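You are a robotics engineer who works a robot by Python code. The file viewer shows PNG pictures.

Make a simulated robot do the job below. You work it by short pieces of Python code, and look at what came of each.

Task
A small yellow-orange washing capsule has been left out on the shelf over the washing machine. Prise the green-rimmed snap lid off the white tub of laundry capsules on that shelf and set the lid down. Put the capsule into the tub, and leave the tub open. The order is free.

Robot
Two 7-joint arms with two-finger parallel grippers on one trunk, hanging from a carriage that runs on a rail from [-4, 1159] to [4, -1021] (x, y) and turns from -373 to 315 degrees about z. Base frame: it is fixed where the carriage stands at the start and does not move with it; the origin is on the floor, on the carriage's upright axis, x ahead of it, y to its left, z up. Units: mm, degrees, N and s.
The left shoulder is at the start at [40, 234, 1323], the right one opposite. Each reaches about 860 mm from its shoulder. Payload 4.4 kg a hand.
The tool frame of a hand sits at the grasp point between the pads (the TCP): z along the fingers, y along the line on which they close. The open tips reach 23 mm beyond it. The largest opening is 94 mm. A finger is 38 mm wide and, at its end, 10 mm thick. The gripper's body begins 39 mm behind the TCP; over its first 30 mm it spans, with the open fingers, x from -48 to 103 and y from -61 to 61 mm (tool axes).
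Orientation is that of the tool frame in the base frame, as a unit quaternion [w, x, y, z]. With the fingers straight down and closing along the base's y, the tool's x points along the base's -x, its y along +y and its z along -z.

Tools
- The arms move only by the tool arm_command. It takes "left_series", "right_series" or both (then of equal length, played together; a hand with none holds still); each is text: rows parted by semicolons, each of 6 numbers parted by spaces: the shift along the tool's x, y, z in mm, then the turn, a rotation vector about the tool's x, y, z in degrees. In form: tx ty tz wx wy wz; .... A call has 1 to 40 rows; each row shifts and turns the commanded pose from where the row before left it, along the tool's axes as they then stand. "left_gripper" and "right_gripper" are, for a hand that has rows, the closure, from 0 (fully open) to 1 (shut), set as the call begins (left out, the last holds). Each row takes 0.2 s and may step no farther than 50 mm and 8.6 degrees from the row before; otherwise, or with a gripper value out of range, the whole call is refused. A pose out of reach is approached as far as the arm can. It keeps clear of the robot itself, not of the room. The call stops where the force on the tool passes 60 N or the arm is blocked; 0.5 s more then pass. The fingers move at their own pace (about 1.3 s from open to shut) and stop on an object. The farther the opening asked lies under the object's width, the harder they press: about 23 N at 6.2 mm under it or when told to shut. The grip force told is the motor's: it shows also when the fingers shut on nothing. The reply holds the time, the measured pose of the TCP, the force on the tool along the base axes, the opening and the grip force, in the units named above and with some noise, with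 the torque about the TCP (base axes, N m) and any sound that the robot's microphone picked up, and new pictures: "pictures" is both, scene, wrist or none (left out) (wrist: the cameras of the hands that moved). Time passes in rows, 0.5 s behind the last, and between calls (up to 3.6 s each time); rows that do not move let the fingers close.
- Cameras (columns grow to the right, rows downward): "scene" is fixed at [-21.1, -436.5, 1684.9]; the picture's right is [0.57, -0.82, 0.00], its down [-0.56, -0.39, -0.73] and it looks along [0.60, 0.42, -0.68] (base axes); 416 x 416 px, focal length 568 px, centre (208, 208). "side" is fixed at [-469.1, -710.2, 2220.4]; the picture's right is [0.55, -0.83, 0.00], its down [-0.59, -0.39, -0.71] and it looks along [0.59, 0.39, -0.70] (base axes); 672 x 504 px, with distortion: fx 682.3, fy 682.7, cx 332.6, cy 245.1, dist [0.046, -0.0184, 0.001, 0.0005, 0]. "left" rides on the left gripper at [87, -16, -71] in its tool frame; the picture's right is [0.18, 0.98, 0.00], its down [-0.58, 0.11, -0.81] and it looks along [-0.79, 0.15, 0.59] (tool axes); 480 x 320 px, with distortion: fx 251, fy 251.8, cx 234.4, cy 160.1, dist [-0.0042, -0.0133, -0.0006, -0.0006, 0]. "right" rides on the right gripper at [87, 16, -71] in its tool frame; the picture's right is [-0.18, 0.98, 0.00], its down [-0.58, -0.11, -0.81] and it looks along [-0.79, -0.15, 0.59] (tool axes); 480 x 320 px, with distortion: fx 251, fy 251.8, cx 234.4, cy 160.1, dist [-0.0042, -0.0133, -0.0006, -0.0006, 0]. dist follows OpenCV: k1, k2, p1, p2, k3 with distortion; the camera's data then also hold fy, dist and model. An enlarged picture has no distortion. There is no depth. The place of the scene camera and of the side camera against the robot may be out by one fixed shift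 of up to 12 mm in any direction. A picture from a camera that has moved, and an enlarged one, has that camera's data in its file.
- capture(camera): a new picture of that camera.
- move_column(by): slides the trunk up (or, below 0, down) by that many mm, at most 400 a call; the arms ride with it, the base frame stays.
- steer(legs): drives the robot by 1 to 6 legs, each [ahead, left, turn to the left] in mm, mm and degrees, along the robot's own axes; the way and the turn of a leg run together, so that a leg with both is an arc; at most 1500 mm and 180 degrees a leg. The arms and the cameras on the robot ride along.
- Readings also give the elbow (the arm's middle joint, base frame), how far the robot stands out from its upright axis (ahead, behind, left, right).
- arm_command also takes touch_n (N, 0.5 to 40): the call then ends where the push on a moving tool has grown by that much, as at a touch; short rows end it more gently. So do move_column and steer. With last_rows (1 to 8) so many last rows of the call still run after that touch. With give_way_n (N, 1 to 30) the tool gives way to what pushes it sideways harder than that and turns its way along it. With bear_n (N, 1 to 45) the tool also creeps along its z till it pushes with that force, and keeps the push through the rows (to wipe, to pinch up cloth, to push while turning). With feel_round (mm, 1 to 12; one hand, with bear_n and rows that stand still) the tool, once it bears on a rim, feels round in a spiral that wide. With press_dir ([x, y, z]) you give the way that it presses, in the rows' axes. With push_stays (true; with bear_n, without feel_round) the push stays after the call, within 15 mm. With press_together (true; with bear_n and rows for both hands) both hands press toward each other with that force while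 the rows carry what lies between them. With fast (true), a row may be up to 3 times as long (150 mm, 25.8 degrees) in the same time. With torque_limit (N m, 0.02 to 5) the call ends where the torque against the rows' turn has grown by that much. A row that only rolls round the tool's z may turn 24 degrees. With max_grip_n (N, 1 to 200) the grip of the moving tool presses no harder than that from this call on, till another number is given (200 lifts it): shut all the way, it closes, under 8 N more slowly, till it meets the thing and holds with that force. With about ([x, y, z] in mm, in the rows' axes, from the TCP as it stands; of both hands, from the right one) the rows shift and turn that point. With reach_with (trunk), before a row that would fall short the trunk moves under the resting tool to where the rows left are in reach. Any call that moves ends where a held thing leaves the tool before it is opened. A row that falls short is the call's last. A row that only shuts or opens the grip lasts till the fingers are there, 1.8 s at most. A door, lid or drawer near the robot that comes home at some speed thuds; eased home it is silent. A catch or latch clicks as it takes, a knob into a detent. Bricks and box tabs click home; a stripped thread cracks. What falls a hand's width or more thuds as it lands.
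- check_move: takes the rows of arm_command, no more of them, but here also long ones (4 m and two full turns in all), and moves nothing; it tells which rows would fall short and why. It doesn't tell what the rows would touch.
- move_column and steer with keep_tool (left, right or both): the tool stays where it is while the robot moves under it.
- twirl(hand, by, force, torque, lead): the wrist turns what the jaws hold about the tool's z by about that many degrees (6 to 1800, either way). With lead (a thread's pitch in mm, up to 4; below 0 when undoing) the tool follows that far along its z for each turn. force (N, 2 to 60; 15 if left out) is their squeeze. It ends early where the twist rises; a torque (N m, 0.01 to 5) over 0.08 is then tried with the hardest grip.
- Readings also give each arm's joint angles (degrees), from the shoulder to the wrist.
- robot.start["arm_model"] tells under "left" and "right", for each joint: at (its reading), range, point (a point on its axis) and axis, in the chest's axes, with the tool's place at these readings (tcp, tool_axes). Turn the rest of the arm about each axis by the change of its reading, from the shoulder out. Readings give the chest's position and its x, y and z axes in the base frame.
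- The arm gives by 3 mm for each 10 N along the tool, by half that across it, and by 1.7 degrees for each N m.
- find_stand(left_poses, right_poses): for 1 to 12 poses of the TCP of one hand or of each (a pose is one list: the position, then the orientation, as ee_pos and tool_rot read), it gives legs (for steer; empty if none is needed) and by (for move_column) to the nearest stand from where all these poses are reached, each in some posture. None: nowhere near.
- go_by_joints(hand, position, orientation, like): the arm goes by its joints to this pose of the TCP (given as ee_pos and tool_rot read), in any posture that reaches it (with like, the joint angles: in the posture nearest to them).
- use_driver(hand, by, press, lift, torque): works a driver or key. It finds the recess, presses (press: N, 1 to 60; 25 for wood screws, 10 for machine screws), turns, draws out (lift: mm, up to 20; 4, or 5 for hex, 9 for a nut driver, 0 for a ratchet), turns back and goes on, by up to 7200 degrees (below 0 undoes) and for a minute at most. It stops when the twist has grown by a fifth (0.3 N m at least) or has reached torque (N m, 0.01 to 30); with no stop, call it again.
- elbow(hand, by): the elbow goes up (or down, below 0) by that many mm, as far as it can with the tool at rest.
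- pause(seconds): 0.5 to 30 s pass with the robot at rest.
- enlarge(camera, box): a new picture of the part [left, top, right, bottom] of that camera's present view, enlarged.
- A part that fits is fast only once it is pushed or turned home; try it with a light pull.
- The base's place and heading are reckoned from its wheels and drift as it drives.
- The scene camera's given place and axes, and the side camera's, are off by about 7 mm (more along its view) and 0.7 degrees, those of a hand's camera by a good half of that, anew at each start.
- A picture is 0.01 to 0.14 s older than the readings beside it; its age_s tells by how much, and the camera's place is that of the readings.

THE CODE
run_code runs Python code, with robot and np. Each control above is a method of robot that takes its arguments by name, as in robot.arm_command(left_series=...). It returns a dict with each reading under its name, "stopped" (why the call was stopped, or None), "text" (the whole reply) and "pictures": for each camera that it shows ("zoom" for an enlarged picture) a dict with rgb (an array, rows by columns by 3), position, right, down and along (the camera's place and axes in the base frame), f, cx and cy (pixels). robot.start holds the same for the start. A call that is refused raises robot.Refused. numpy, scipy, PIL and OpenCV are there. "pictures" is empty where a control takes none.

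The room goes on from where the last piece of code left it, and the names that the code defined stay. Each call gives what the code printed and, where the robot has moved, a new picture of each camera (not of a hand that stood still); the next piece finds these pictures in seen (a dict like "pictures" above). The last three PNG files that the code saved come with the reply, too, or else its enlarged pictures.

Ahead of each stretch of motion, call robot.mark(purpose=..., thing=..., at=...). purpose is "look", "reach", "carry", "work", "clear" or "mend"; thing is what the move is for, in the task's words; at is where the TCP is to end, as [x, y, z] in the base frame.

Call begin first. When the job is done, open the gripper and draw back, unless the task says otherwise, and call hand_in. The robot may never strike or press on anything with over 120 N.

Request:
begin()

```text
The code runs in /workdir/runs/start0.
time_s: 0.0
left_ee_pos: [309.1, 20.3, 1217.0]
left_tool_rot: [0.0, 0.001, 1.0, 0.0]
left_contact_force: [-0.5, -0.8, 0.4]
left_moment: [0.0, 0.0, -0.03]
left_finger_gap: 94.3
left_finger_force: 0.0
left_joint angles: [75.2, 15.0, -65.6, 131.3, 92.4, -114.7, 113.7]
left_elbow: [398.7, 304.0, 1242.3]
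right_ee_pos: [487.9, -376.9, 1000.0]
right_tool_rot: [0.0, 0.001, 1.0, 0.0]
right_contact_force: [-0.7, -0.6, -0.2]
right_moment: [-0.02, 0.0, -0.01]
right_finger_gap: 93.8
right_finger_force: 0.0
right_joint angles: [22.7, 34.2, -10.1, 100.5, 39.6, -115.1, 15.6]
right_elbow: [186.9, -439.8, 1044.0]
trunk travel left (down, up): [-460.0, 310.0]
robot x, y, heading: [-3.4, 4.1, -0.2]
stands out: [538.0, 94.0, 384.0, 517.0]
chest position: [0.3, -0.3, 1322.9]
chest axes: [[1.0, 0.0, 0.0], [0.0, 1.0, 0.0], [0.0, 0.0, 1.0]]
at 0 s; pictures: scene, right, left, side
```

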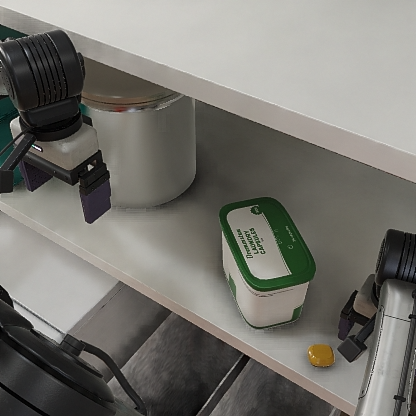

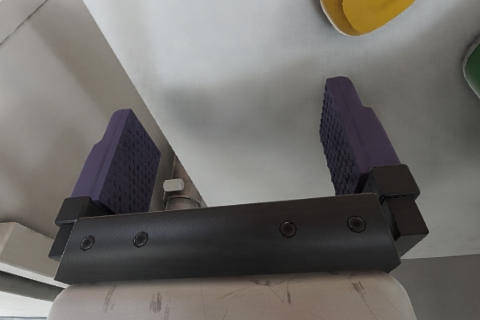

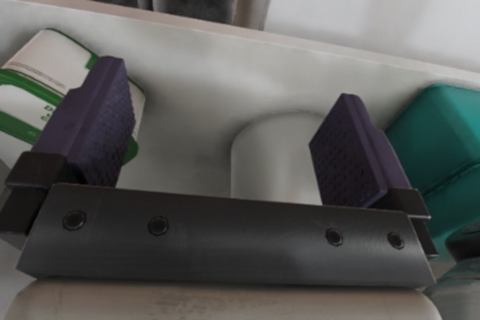

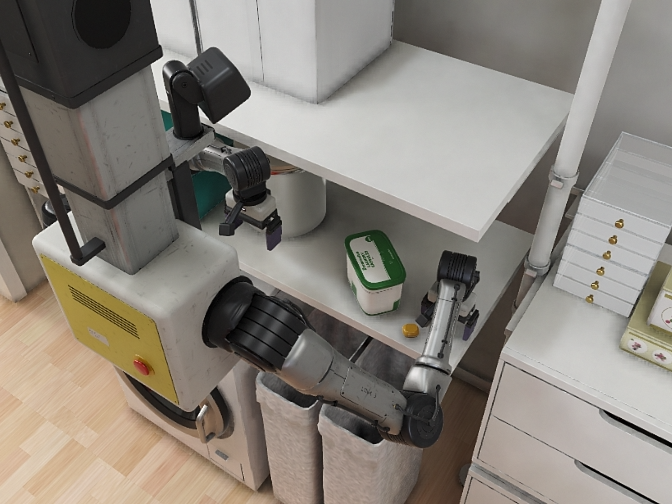

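```python
import json
print(robot.start.keys())
print(robot.start["arm_model"])
for k,v in robot.start["pictures"].items():
    print(k,{a:b for a,b in v.items() if a!='rgb'})
from PIL import Image
z1=robot.enlarge(camera="scene",box=[200,180,360,380])
z2=robot.enlarge(camera="side",box=[325,215,455,345])
print(z1['text'])
for i,z in enumerate([z1,z2]):
    p=z['pictures']['zoom']; print({a:b for a,b in p.items() if a!='rgb'}, p['rgb'].shape)
    Image.fromarray(p['rgb']).save(f'z{i}.png')
```

```text
dict_keys(['stopped', 'text', 'time_s', 'left_ee_pos', 'left_tool_rot', 'left_contact_force', 'left_moment', 'left_finger_gap', 'left_finger_force', 'left_joint angles', 'left_elbow', 'right_ee_pos', 'right_tool_rot', 'right_contact_force', 'right_moment', 'right_finger_gap', 'right_finger_force', 'right_joint angles', 'right_elbow', 'trunk travel left (down, up)', 'robot x, y, heading', 'stands out', 'chest position', 'chest axes', 'pictures', 'arm_model'])
{'left': {'at': [75.16, 15.02, -65.61, 131.3, 92.38, -114.69, 113.72], 'range': [[-66.0, 170.0], [-23.0, 147.0], [-147.0, 147.0], [2.0, 144.0], [-164.0, 164.0], [-115.0, 115.0], [-172.0, 172.0]], 'point': [[40.0, 161.4, 0.0], [40.0, 234.3, 0.0], [144.9, 263.5, -27.8], [400.1, 303.9, -82.1], [390.8, 205.2, -37.4], [310.0, 21.0, 55.1], [310.0, 21.0, 0.1]], 'axis': [[0.0, -1.0, 0.0], [0.2562, 0.0, 0.9666], [-0.9336, -0.2591, 0.2474], [-0.1299, -0.3988, -0.9078], [0.3654, 0.8319, -0.4177], [-0.9156, 0.4022, 0.0001], [0.0001, 0.0001, 1.0]], 'slides': [False, False, False, False, False, False, False], 'tcp': [309.9, 21.0, -106.9], 'tool_axes': [[-1.0, 0.0, 0.0001], [0.0, 1.0, -0.0001], [-0.0001, -0.0001, -1.0]]}, 'right': {'at': [22.69, 34.17, -10.05, 100.53, 39.57, -115.1, 15.65], 'range': [[-66.0, 170.0], [-23.0, 147.0], [-147.0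, 147.0], [2.0, 144.0], [-164.0, 164.0], [-115.0, 115.0], [-172.0, 172.0]], 'point': [[40.0, -161.4, 0.0], [40.0, -234.4, 0.0], [75.9, -297.4, -85.7], [189.1, -440.2, -276.8], [295.1, -431.1, -254.5], [488.2, -377.0, -160.6], [488.2, -377.0, -215.6]], 'axis': [[0.0, -1.0, 0.0], [-0.9226, 0.0, -0.3857], [0.3191, -0.5616, -0.7634], [-0.0522, -0.8147, 0.5775], [0.872, 0.2447, 0.424], [0.2698, -0.9629, 0.0008], [0.0001, -0.0008, -1.0]], 'slides': [False, False, False, False, False, False, False], 'tcp': [488.2, -377.1, -322.6], 'tool_axes': [[-1.0, -0.0001, -0.0001], [-0.0001, 1.0, -0.0008], [0.0001, -0.0008, -1.0]]}}
scene {'position': array([ -21.1, -436.5, 1684.9]), 'right': array([ 0.5732, -0.8194,  0.    ]), 'down': array([-0.5604, -0.392 , -0.7296]), 'along': array([ 0.5978,  0.4182, -0.6839]), 'f': 567.8, 'cx': 208.0, 'cy': 208.0, 'age_s': 0.054}
right {'position': array([ 401.3, -361. , 1069.8]), 'right': array([ 0.183 ,  0.9831, -0.0012]), 'down': array([ 0.5821, -0.1075,  0.8059]), 'along': array([ 0.7922, -0.1482, -0.5919]), 'f': 251.0, 'cx': 234.4, 'cy': 160.1, 'fy': 251.8, 'dist': array([-0.0042, -0.0133, -0.0006, -0.0006,  0.    ]), 'model': 'radial', 'age_s': 0.029}
left {'position': array([ 223.4,    4.6, 1287.3]), 'right': array([-1.846e-01,  9.828e-01, -2.000e-04]), 'down': array([0.5806, 0.1093, 0.8068]), 'along': array([ 0.7929,  0.1488, -0.5908]), 'f': 251.0, 'cx': 234.4, 'cy': 160.1, 'fy': 251.8, 'dist': array([-0.0042, -0.0133, -0.0006, -0.0006,  0.    ]), 'model': 'radial', 'age_s': 0.052}
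side {'position': array([-469.1, -710.2, 2220.4]), 'right': array([ 0.5521, -0.8338,  0.    ]), 'down': array([-0.5874, -0.3889, -0.7097]), 'along': array([ 0.5918,  0.3919, -0.7045]), 'f': 682.3, 'cx': 332.6, 'cy': 245.1, 'fy': 682.7, 'dist': array([ 0.046 , -0.0184,  0.001 ,  0.0005,  0.    ]), 'model': 'radial', 'age_s': 0.065}
2.08 times; it has an f, cx and cy of its own
{'position': array([ -21.1, -436.5, 1684.9]), 'right': array([ 0.5732, -0.8194,  0.    ]), 'down': array([-0.5604, -0.392 , -0.7296]), 'along': array([ 0.5978,  0.4182, -0.6839]), 'f': 1181.0, 'cx': 58.2, 'cy': 58.2, 'age_s': 0.054} (416, 416, 3)
{'position': array([-469.1, -710.2, 2220.4]), 'right': array([ 0.5521, -0.8338,  0.    ]), 'down': array([-0.5874, -0.3889, -0.7097]), 'along': array([ 0.5918,  0.3919, -0.7045]), 'f': 2657.9, 'cx': 112.7, 'cy': 117.1, 'age_s': 0.065} (506, 672, 3)
at 0 s; pictures: z0.png, z1.png
```

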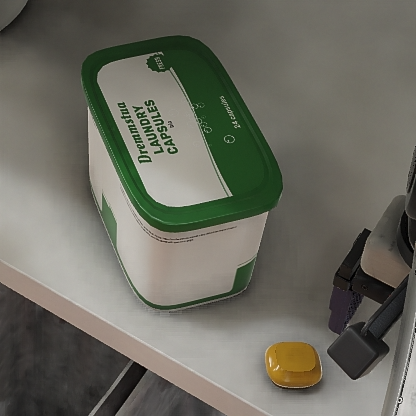

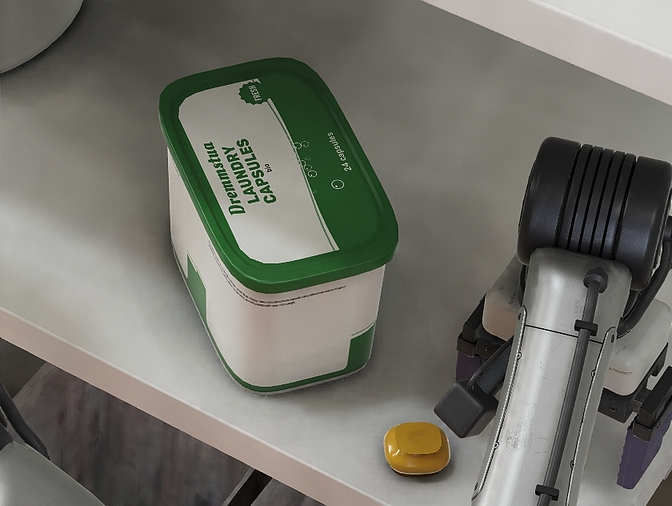

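```python
import cv2
def zoom(cam,box,name=None):
    z=robot.enlarge(camera=cam,box=box); p=z['pictures']['zoom']
    if name: Image.fromarray(p['rgb']).save(name)
    print(name,p['rgb'].shape,p['f'],p['cx'],p['cy'])
    return p
S0=z1['pictures']['zoom']; D0=z2['pictures']['zoom']
L0=zoom('left',[0,10,180,190],'a.png')
R0=zoom('right',[300,0,480,120],'b.png')
D1=zoom('side',[335,222,419,322],'c.png')
```

```text
a.png (320, 480, 3) 437.4 448.9 267.1
b.png (320, 480, 3) 637.0 -166.7 420.1
c.png (506, 672, 3) 3456.8 111.3 116.7
at 0 s; pictures: a.png, b.png, c.png
```

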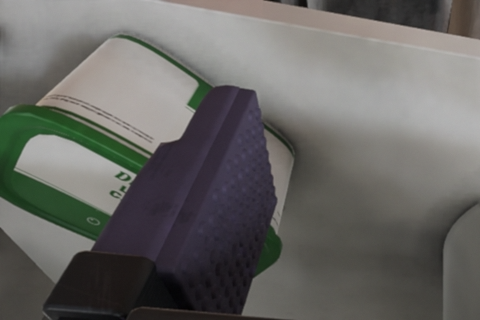

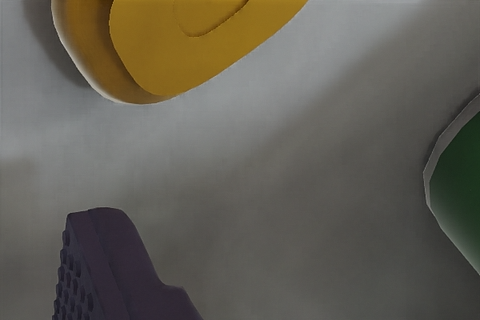

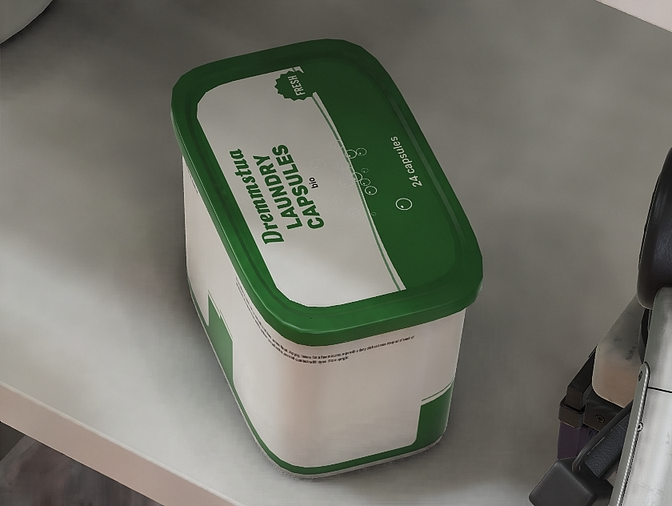

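```python
def ray(p,u,v):
    fx=p['f']; fy=p.get('fy',fx)
    x=(u-p['cx'])/fx; y=(v-p['cy'])/fy
    if p.get('dist') is not None:
        K=np.array([[fx,0,p['cx']],[0,fy,p['cy']],[0,0,1.]])
        x,y=cv2.undistortPoints(np.array([[[u,v]]],float),K,np.array(p['dist']))[0,0]
    d=np.array(p['right'])*x+np.array(p['down'])*y+np.array(p['along'])
    return np.array(p['position'],float),d/np.linalg.norm(d)
def tri(*obs):
    A=np.zeros((3,3));b=np.zeros(3);rs=[ray(*o) for o in obs]
    for o,d in rs:
        M=np.eye(3)-np.outer(d,d);A+=M;b+=M@o
    X=np.linalg.solve(A,b)
    return X.round(1),[round(float(np.linalg.norm(np.cross(X-o,d))),1) for o,d in rs]
def onz(p,u,v,z):
    o,d=ray(p,u,v); return (o+d*(z-o[2])/d[2]).round(1)
def proj(p,X):
    X=np.atleast_2d(X)-np.array(p['position'])
    Rm=np.array([p['right'],p['down'],p['along']]);c=X@Rm.T
    x=c[:,0]/c[:,2];y=c[:,1]/c[:,2]
    if p.get('dist') is not None:
        k1,k2,p1,p2,k3=p['dist'];r2=x*x+y*y;s=1+k1*r2+k2*r2**2+k3*r2**3
        x,y=x*s+2*p1*x*y+p2*(r2+2*x*x),y*s+p1*(r2+2*y*y)+2*p2*x*y
    return np.c_[x*p['f']+p['cx'],y*p.get('fy',p['f'])+p['cy']]
print(tri((S0,229,139),(D1,404,204),(L0,93,221)))
print(tri((S0,229,139),(L0,93,221)),tri((D1,404,204),(L0,93,221)),tri((S0,229,139),(D1,404,204)))
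# D of the label
print(tri((S0,144,160),(D1,270,238),(L0,124,151)))
P0=robot.start['pictures']
for z in [880,900,920,940,960]:
    print(z,'edge scene',onz(S0,0,262,z),onz(S0,270,415,z),'side',onz(D0,0,310,z),onz(D0,330,490,z),'left',onz(L0,200,5,z),onz(L0,479,57,z))
    print('   capsule',onz(S0,294,366,z),onz(D0,417,449,z),onz(P0['right'],365,0,z))
```

```text
(array([ 518. , -212.1, 1068.7]), [4.5, 6.2, 5.9])
(array([ 512.2, -209.7, 1070.4]), [3.6, 3.6]) (array([ 521. , -215.1, 1065.7]), [5.3, 5.3]) (array([ 638.7, -156.5,  934.2]), [2.0, 2.0])
(array([ 463. , -171.9, 1063.4]), [7.3, 11.1, 17.2])
880 edge scene [448.9 -47.9 880. ] [ 451.8 -300.5  880. ] side [463.1  -2.7 880. ] [ 455.3 -261.5  880. ] left [ 432.  -175.9  880. ] [432.1  72.8 880. ]
   capsule [ 500.3 -296.1  880. ] [ 513.9 -291.3  880. ] [ 489.4 -286.2  880. ]
900 edge scene [437.2 -57.6 900. ] [ 440.  -303.9  900. ] side [449.2 -13.3 900. ] [ 441.5 -268.2  900. ] left [ 421.7 -167.   900. ] [421.9  69.5 900. ]
   capsule [ 487.3 -299.6  900. ] [ 499.3 -297.5  900. ] [ 480.2 -294.1  900. ]
920 edge scene [425.5 -67.2 920. ] [ 428.3 -307.2  920. ] side [435.3 -23.8 920. ] [ 427.7 -274.9  920. ] left [ 411.5 -158.2  920. ] [411.6  66.1 920. ]
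   capsule [ 474.4 -303.1  920. ] [ 484.6 -303.8  920. ] [ 470.9 -301.9  920. ]
940 edge scene [413.8 -76.9 940. ] [ 416.5 -310.6  940. ] side [421.3 -34.4 940. ] [ 413.9 -281.6  940. ] left [ 401.2 -149.3  940. ] [401.4  62.8 940. ]
   capsule [ 461.4 -306.6  940. ] [ 469.9 -310.   940. ] [ 461.6 -309.8  940. ]
960 edge scene [402.2 -86.6 960. ] [ 404.8 -314.   960. ] side [407.4 -44.9 960. ] [ 400.1 -288.3  960. ] left [ 391.  -140.4  960. ] [391.1  59.4 960. ]
   capsule [ 448.5 -310.1  960. ] [ 455.3 -316.3  960. ] [ 452.3 -317.7  960. ]
at 0 s; pictures: none, as the robot has not moved
```

```python
def ortho(p,z,x0,x1,y0,y1,s=3):
    # image: up = +x, left = +y
    xs=np.arange(x1,x0,-1/s); ys=np.arange(y1,y0,-1/s)
    X,Y=np.meshgrid(xs,ys,indexing='ij')
    uv=proj(p,np.c_[X.ravel(),Y.ravel(),np.full(X.size,z)]).astype(np.float32)
    im=cv2.remap(np.ascontiguousarray(p['rgb']),uv[:,0].reshape(X.shape),uv[:,1].reshape(X.shape),cv2.INTER_CUBIC)
    step=20 if s>=2 else 50
    for x in range(int(np.ceil(x0/step))*step,int(x1),step):
        r=int((x1-x)*s); cv2.line(im,(0,r),(im.shape[1],r),(90,90,255),1); cv2.putText(im,str(x),(0,r-2),0,0.4,(255,255,0),1)
    for y in range(int(np.ceil(y0/step))*step,int(y1),step):
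        c=int((y1-y)*s); cv2.line(im,(c,0),(c,im.shape[0]),(90,90,255),1); cv2.putText(im,str(y),(c+1,12),0,0.4,(255,255,0),1)
    return im
a=ortho(S0,1066,400,620,-290,-70,3); b=ortho(D1,1066,400,620,-290,-70,3); c=ortho(L0,1066,400,620,-290,-70,3)
Image.fromarray(np.hstack([a,b,c])).save('a.png')
G1=zoom('scene',[0,110,130,240],'b.png')
G2=zoom('side',[205,175,295,265],'c.png')
```

```text
b.png (416, 416, 3) 1816.9 665.6 313.6
c.png (506, 672, 3) 3837.1 799.9 393.8
at 0 s; pictures: a.png, b.png, c.png
```

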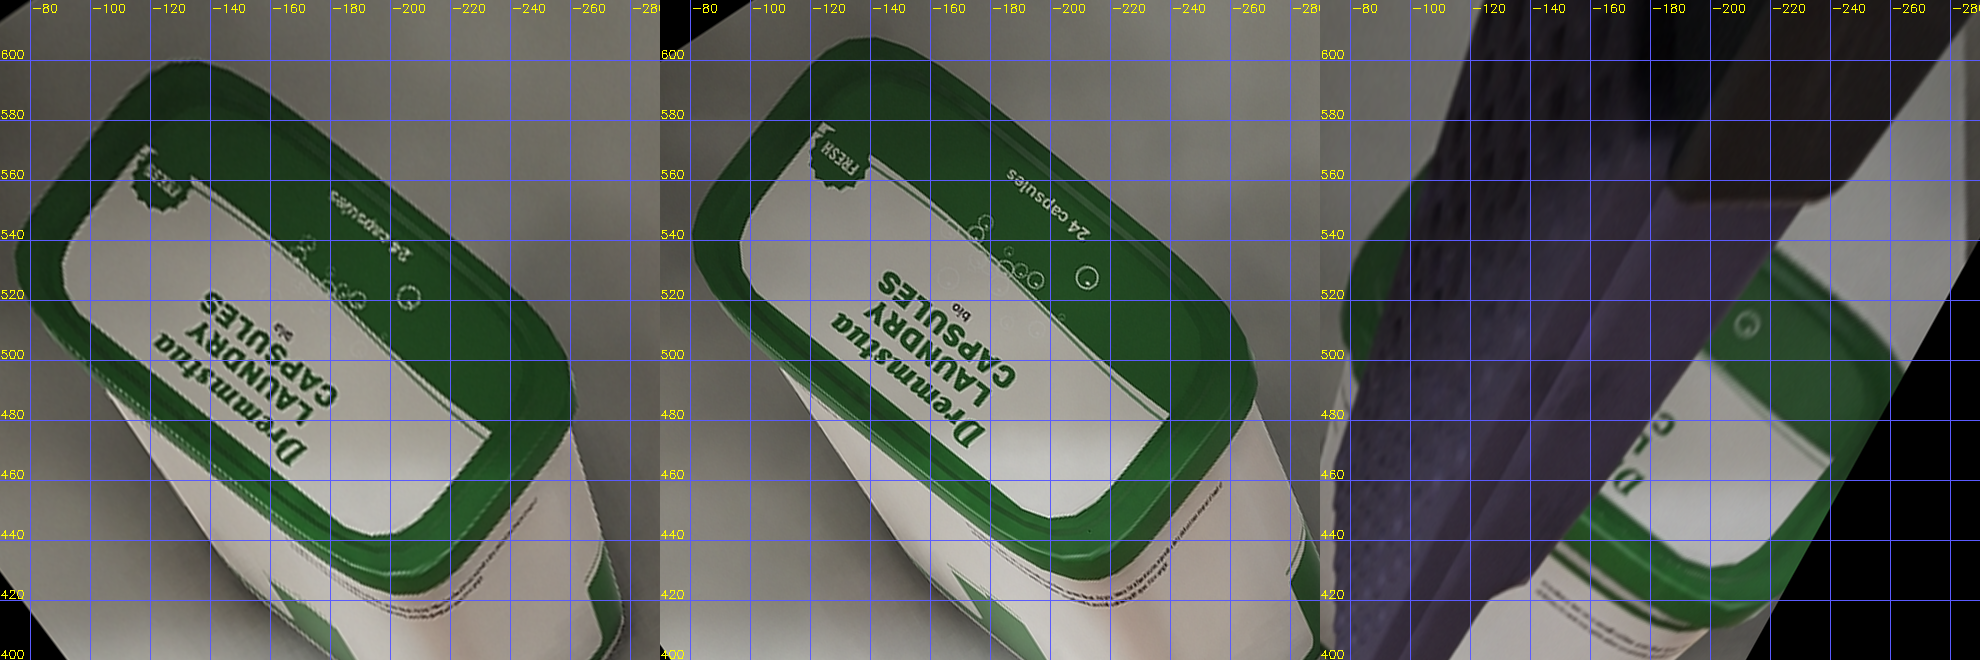

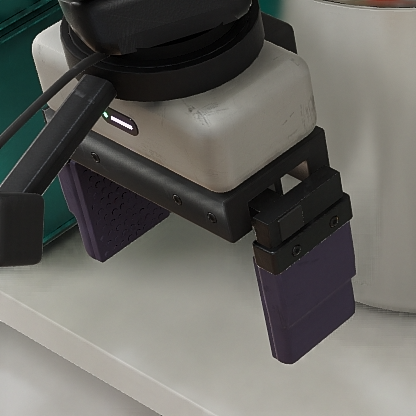

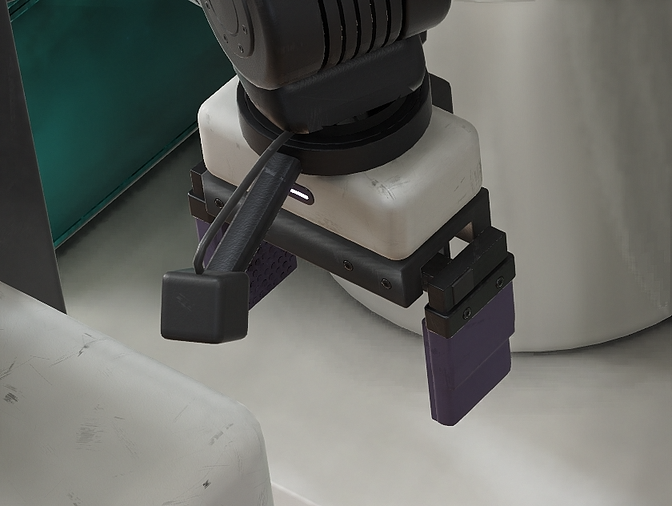

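```python
from scipy.spatial.transform import Rotation as Rot
def Rq(q): return Rot.from_quat([q[1],q[2],q[3],q[0]]).as_matrix()
def qR(R):
    q=Rot.from_matrix(R).as_quat(); return [q[3],q[0],q[1],q[2]]
def finger_pts(pos,R,gap):
    out=[]
    for s in (1,-1):
        pts=np.array([[x,s*(gap/2+t),23] for x,t in [(-19,0),(19,0),(19,10),(-19,10)]])
        out.append(pts@R.T+pos)
    return out
def draw(p,polys,col=(255,0,0),im=None,sc=2,closed=True):
    if im is None: im=cv2.resize(np.ascontiguousarray(p['rgb']),None,fx=sc,fy=sc,interpolation=cv2.INTER_CUBIC)
    for P in polys:
        uv=(proj(p,P)+0.5)*sc-0.5
        cv2.polylines(im,[np.round(uv*16).astype(np.int32)],closed,col,1,cv2.LINE_AA,4)
    return im
st=robot.start
fl=finger_pts(np.array([309.6,20.6,1216.5]),Rq(st['left_tool_rot']),94)
fr=finger_pts(np.array([488.1,-377,1000.1]),Rq(st['right_tool_rot']),94)
Image.fromarray(draw(G1,fl)).save('a.png')
Image.fromarray(draw(G2,fl)).save('b.png')
Image.fromarray(np.vstack([draw(P0['left'],fl),draw(P0['right'],fr)])).save('c.png')
```

```text
at 0 s; pictures: a.png, b.png, c.png
```

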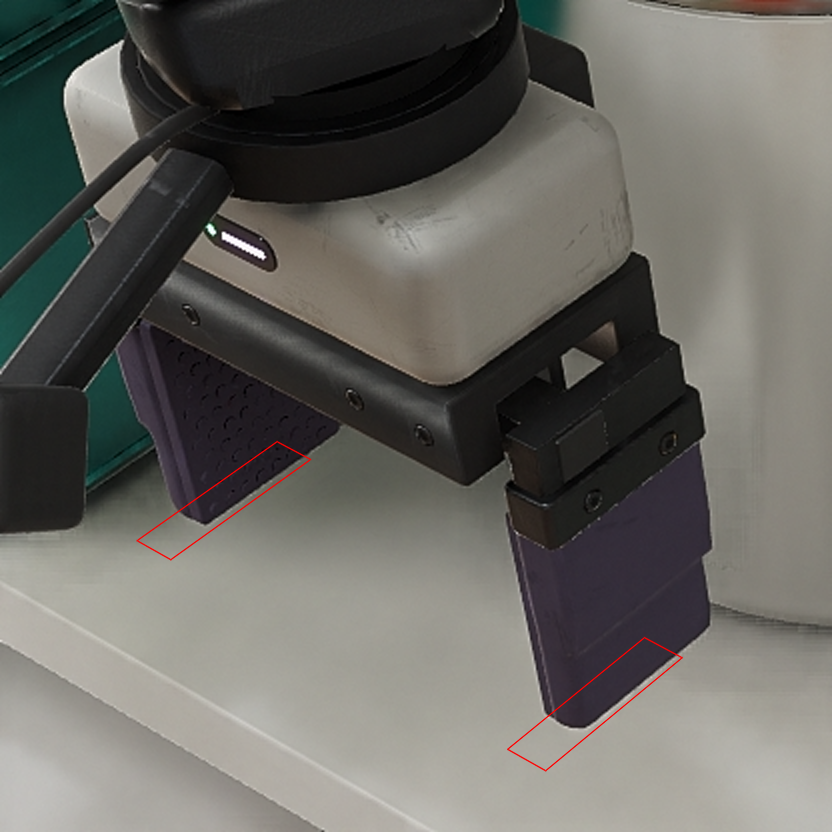

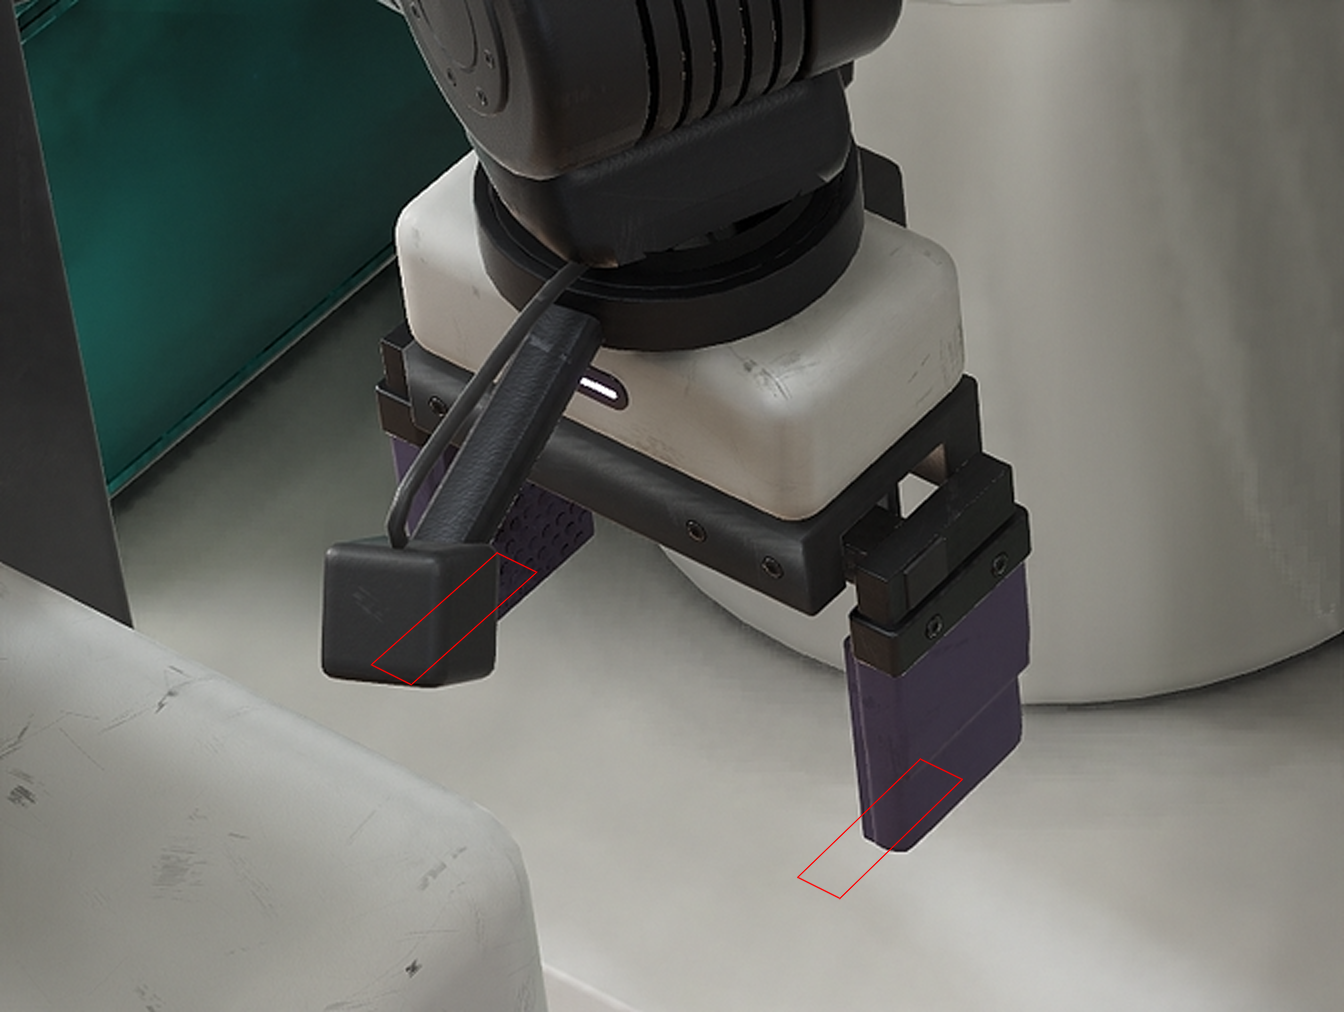

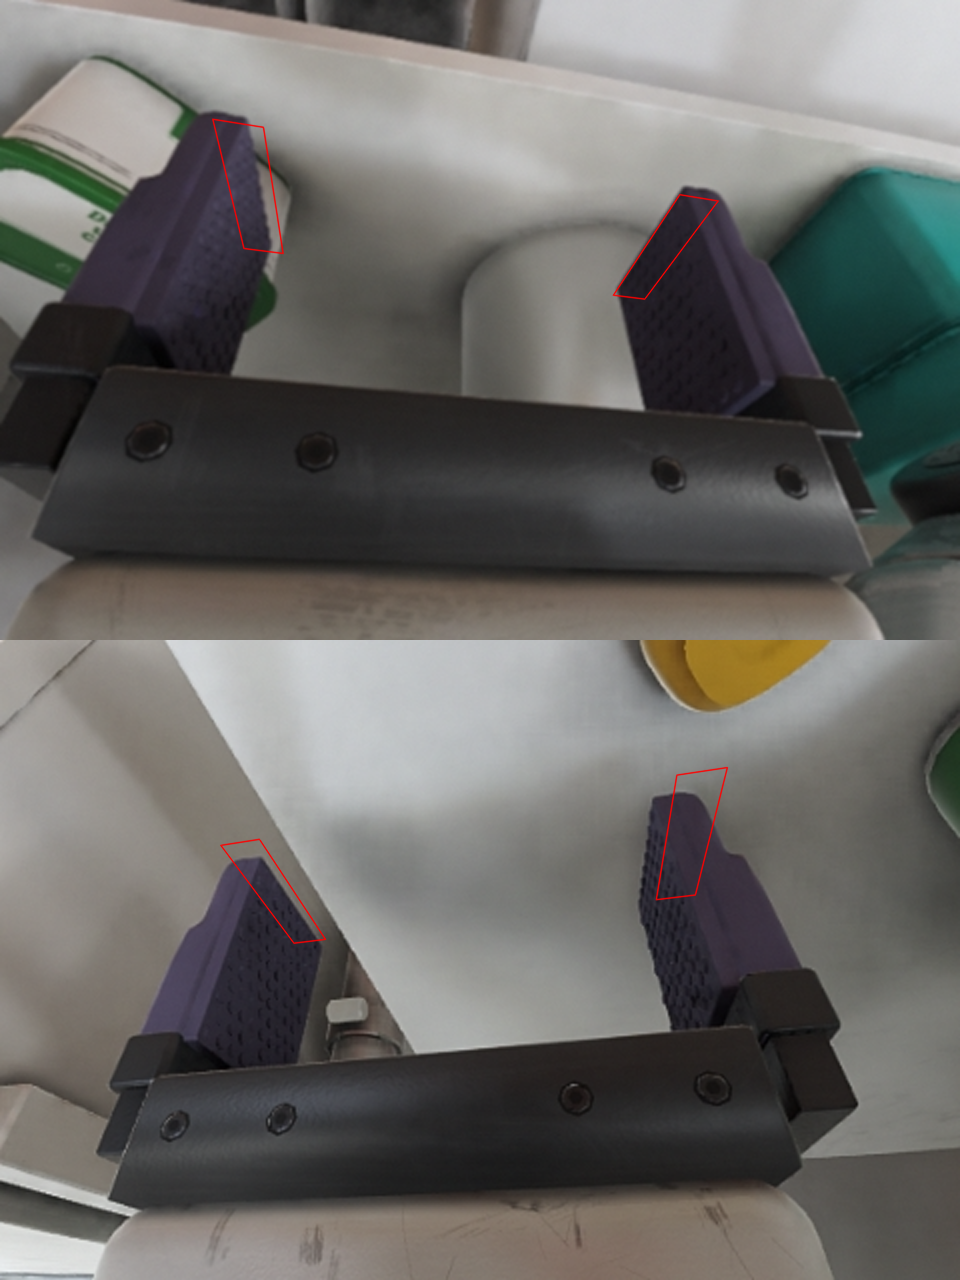

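```python
def up(p,s=2): return cv2.resize(np.ascontiguousarray(p['rgb']),None,fx=s,fy=s,interpolation=cv2.INTER_CUBIC)
def gam(im,g=0.6): return (255*(im/255.)**g).astype(np.uint8)
L1=zoom('left',[0,55,90,145]); Image.fromarray(gam(up(L1))).save('a.png')
S1=zoom('scene',[236,255,320,339]); Image.fromarray(gam(up(S1))).save('b.png')
S2=zoom('scene',[212,190,296,274]); Image.fromarray(gam(up(S2))).save('c.png')
```

```text
None (320, 480, 3) 877.1 900.5 372.5
None (416, 416, 3) 2811.9 -138.7 -232.8
None (416, 416, 3) 2811.9 -19.8 89.1
at 0 s; pictures: a.png, b.png, c.png
```

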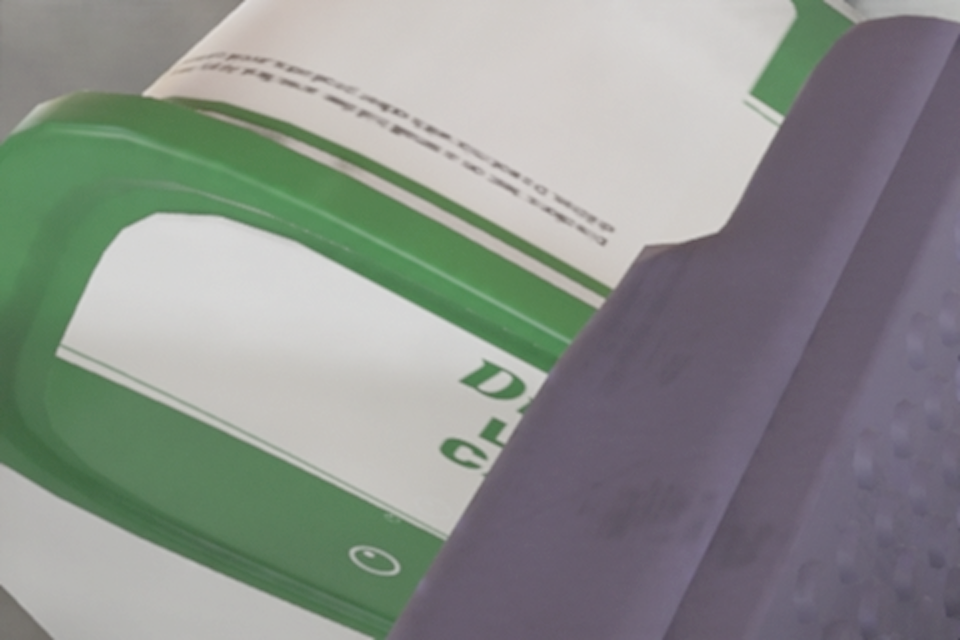

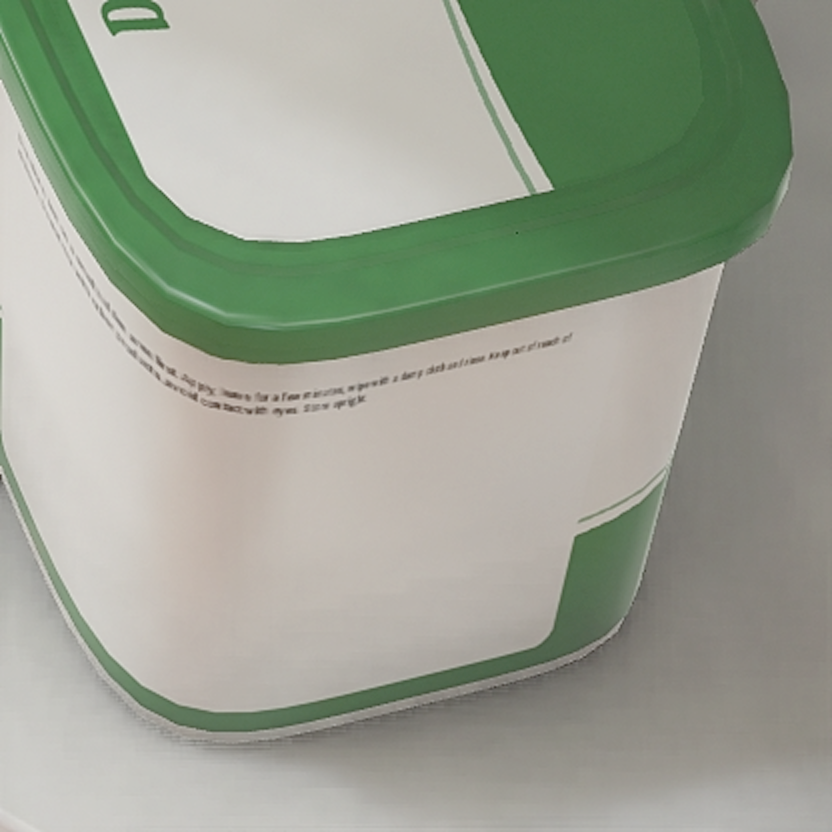

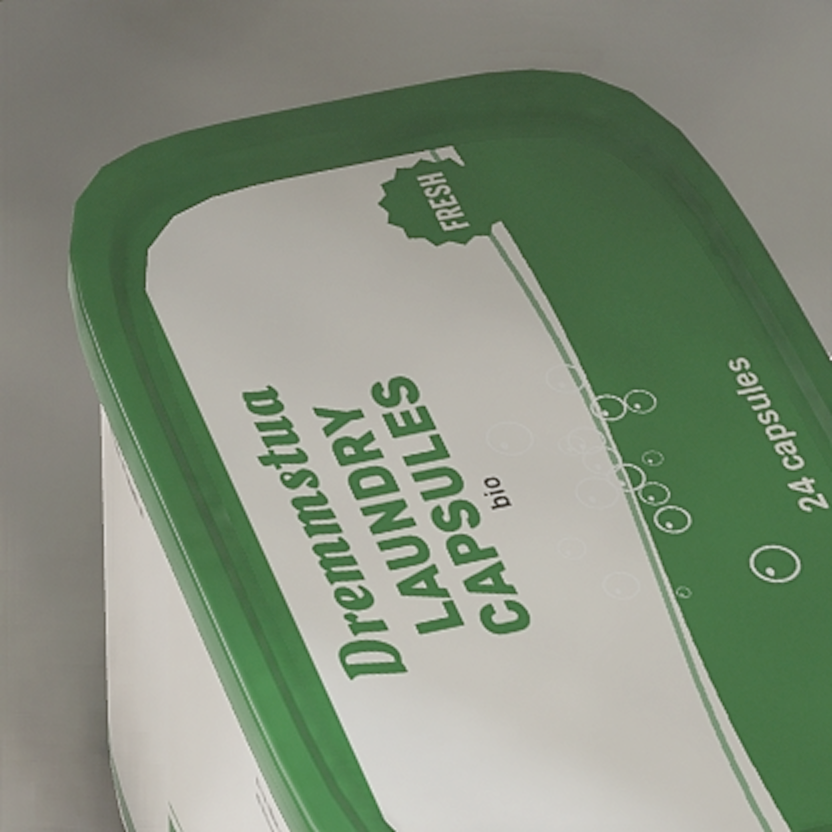

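```python
S3=zoom('scene',[296,285,386,375]); Image.fromarray(gam(up(S3))).save('a.png')
D2=zoom('side',[390,245,500,355]); Image.fromarray(gam(up(D2))).save('b.png')
Image.fromarray(up(P0['side'])).save('c.png')
```

```text
None (416, 416, 3) 2624.4 -406.8 -355.9
None (506, 672, 3) 3142.8 -180.4 0.6
at 0 s; pictures: a.png, b.png, c.png
```

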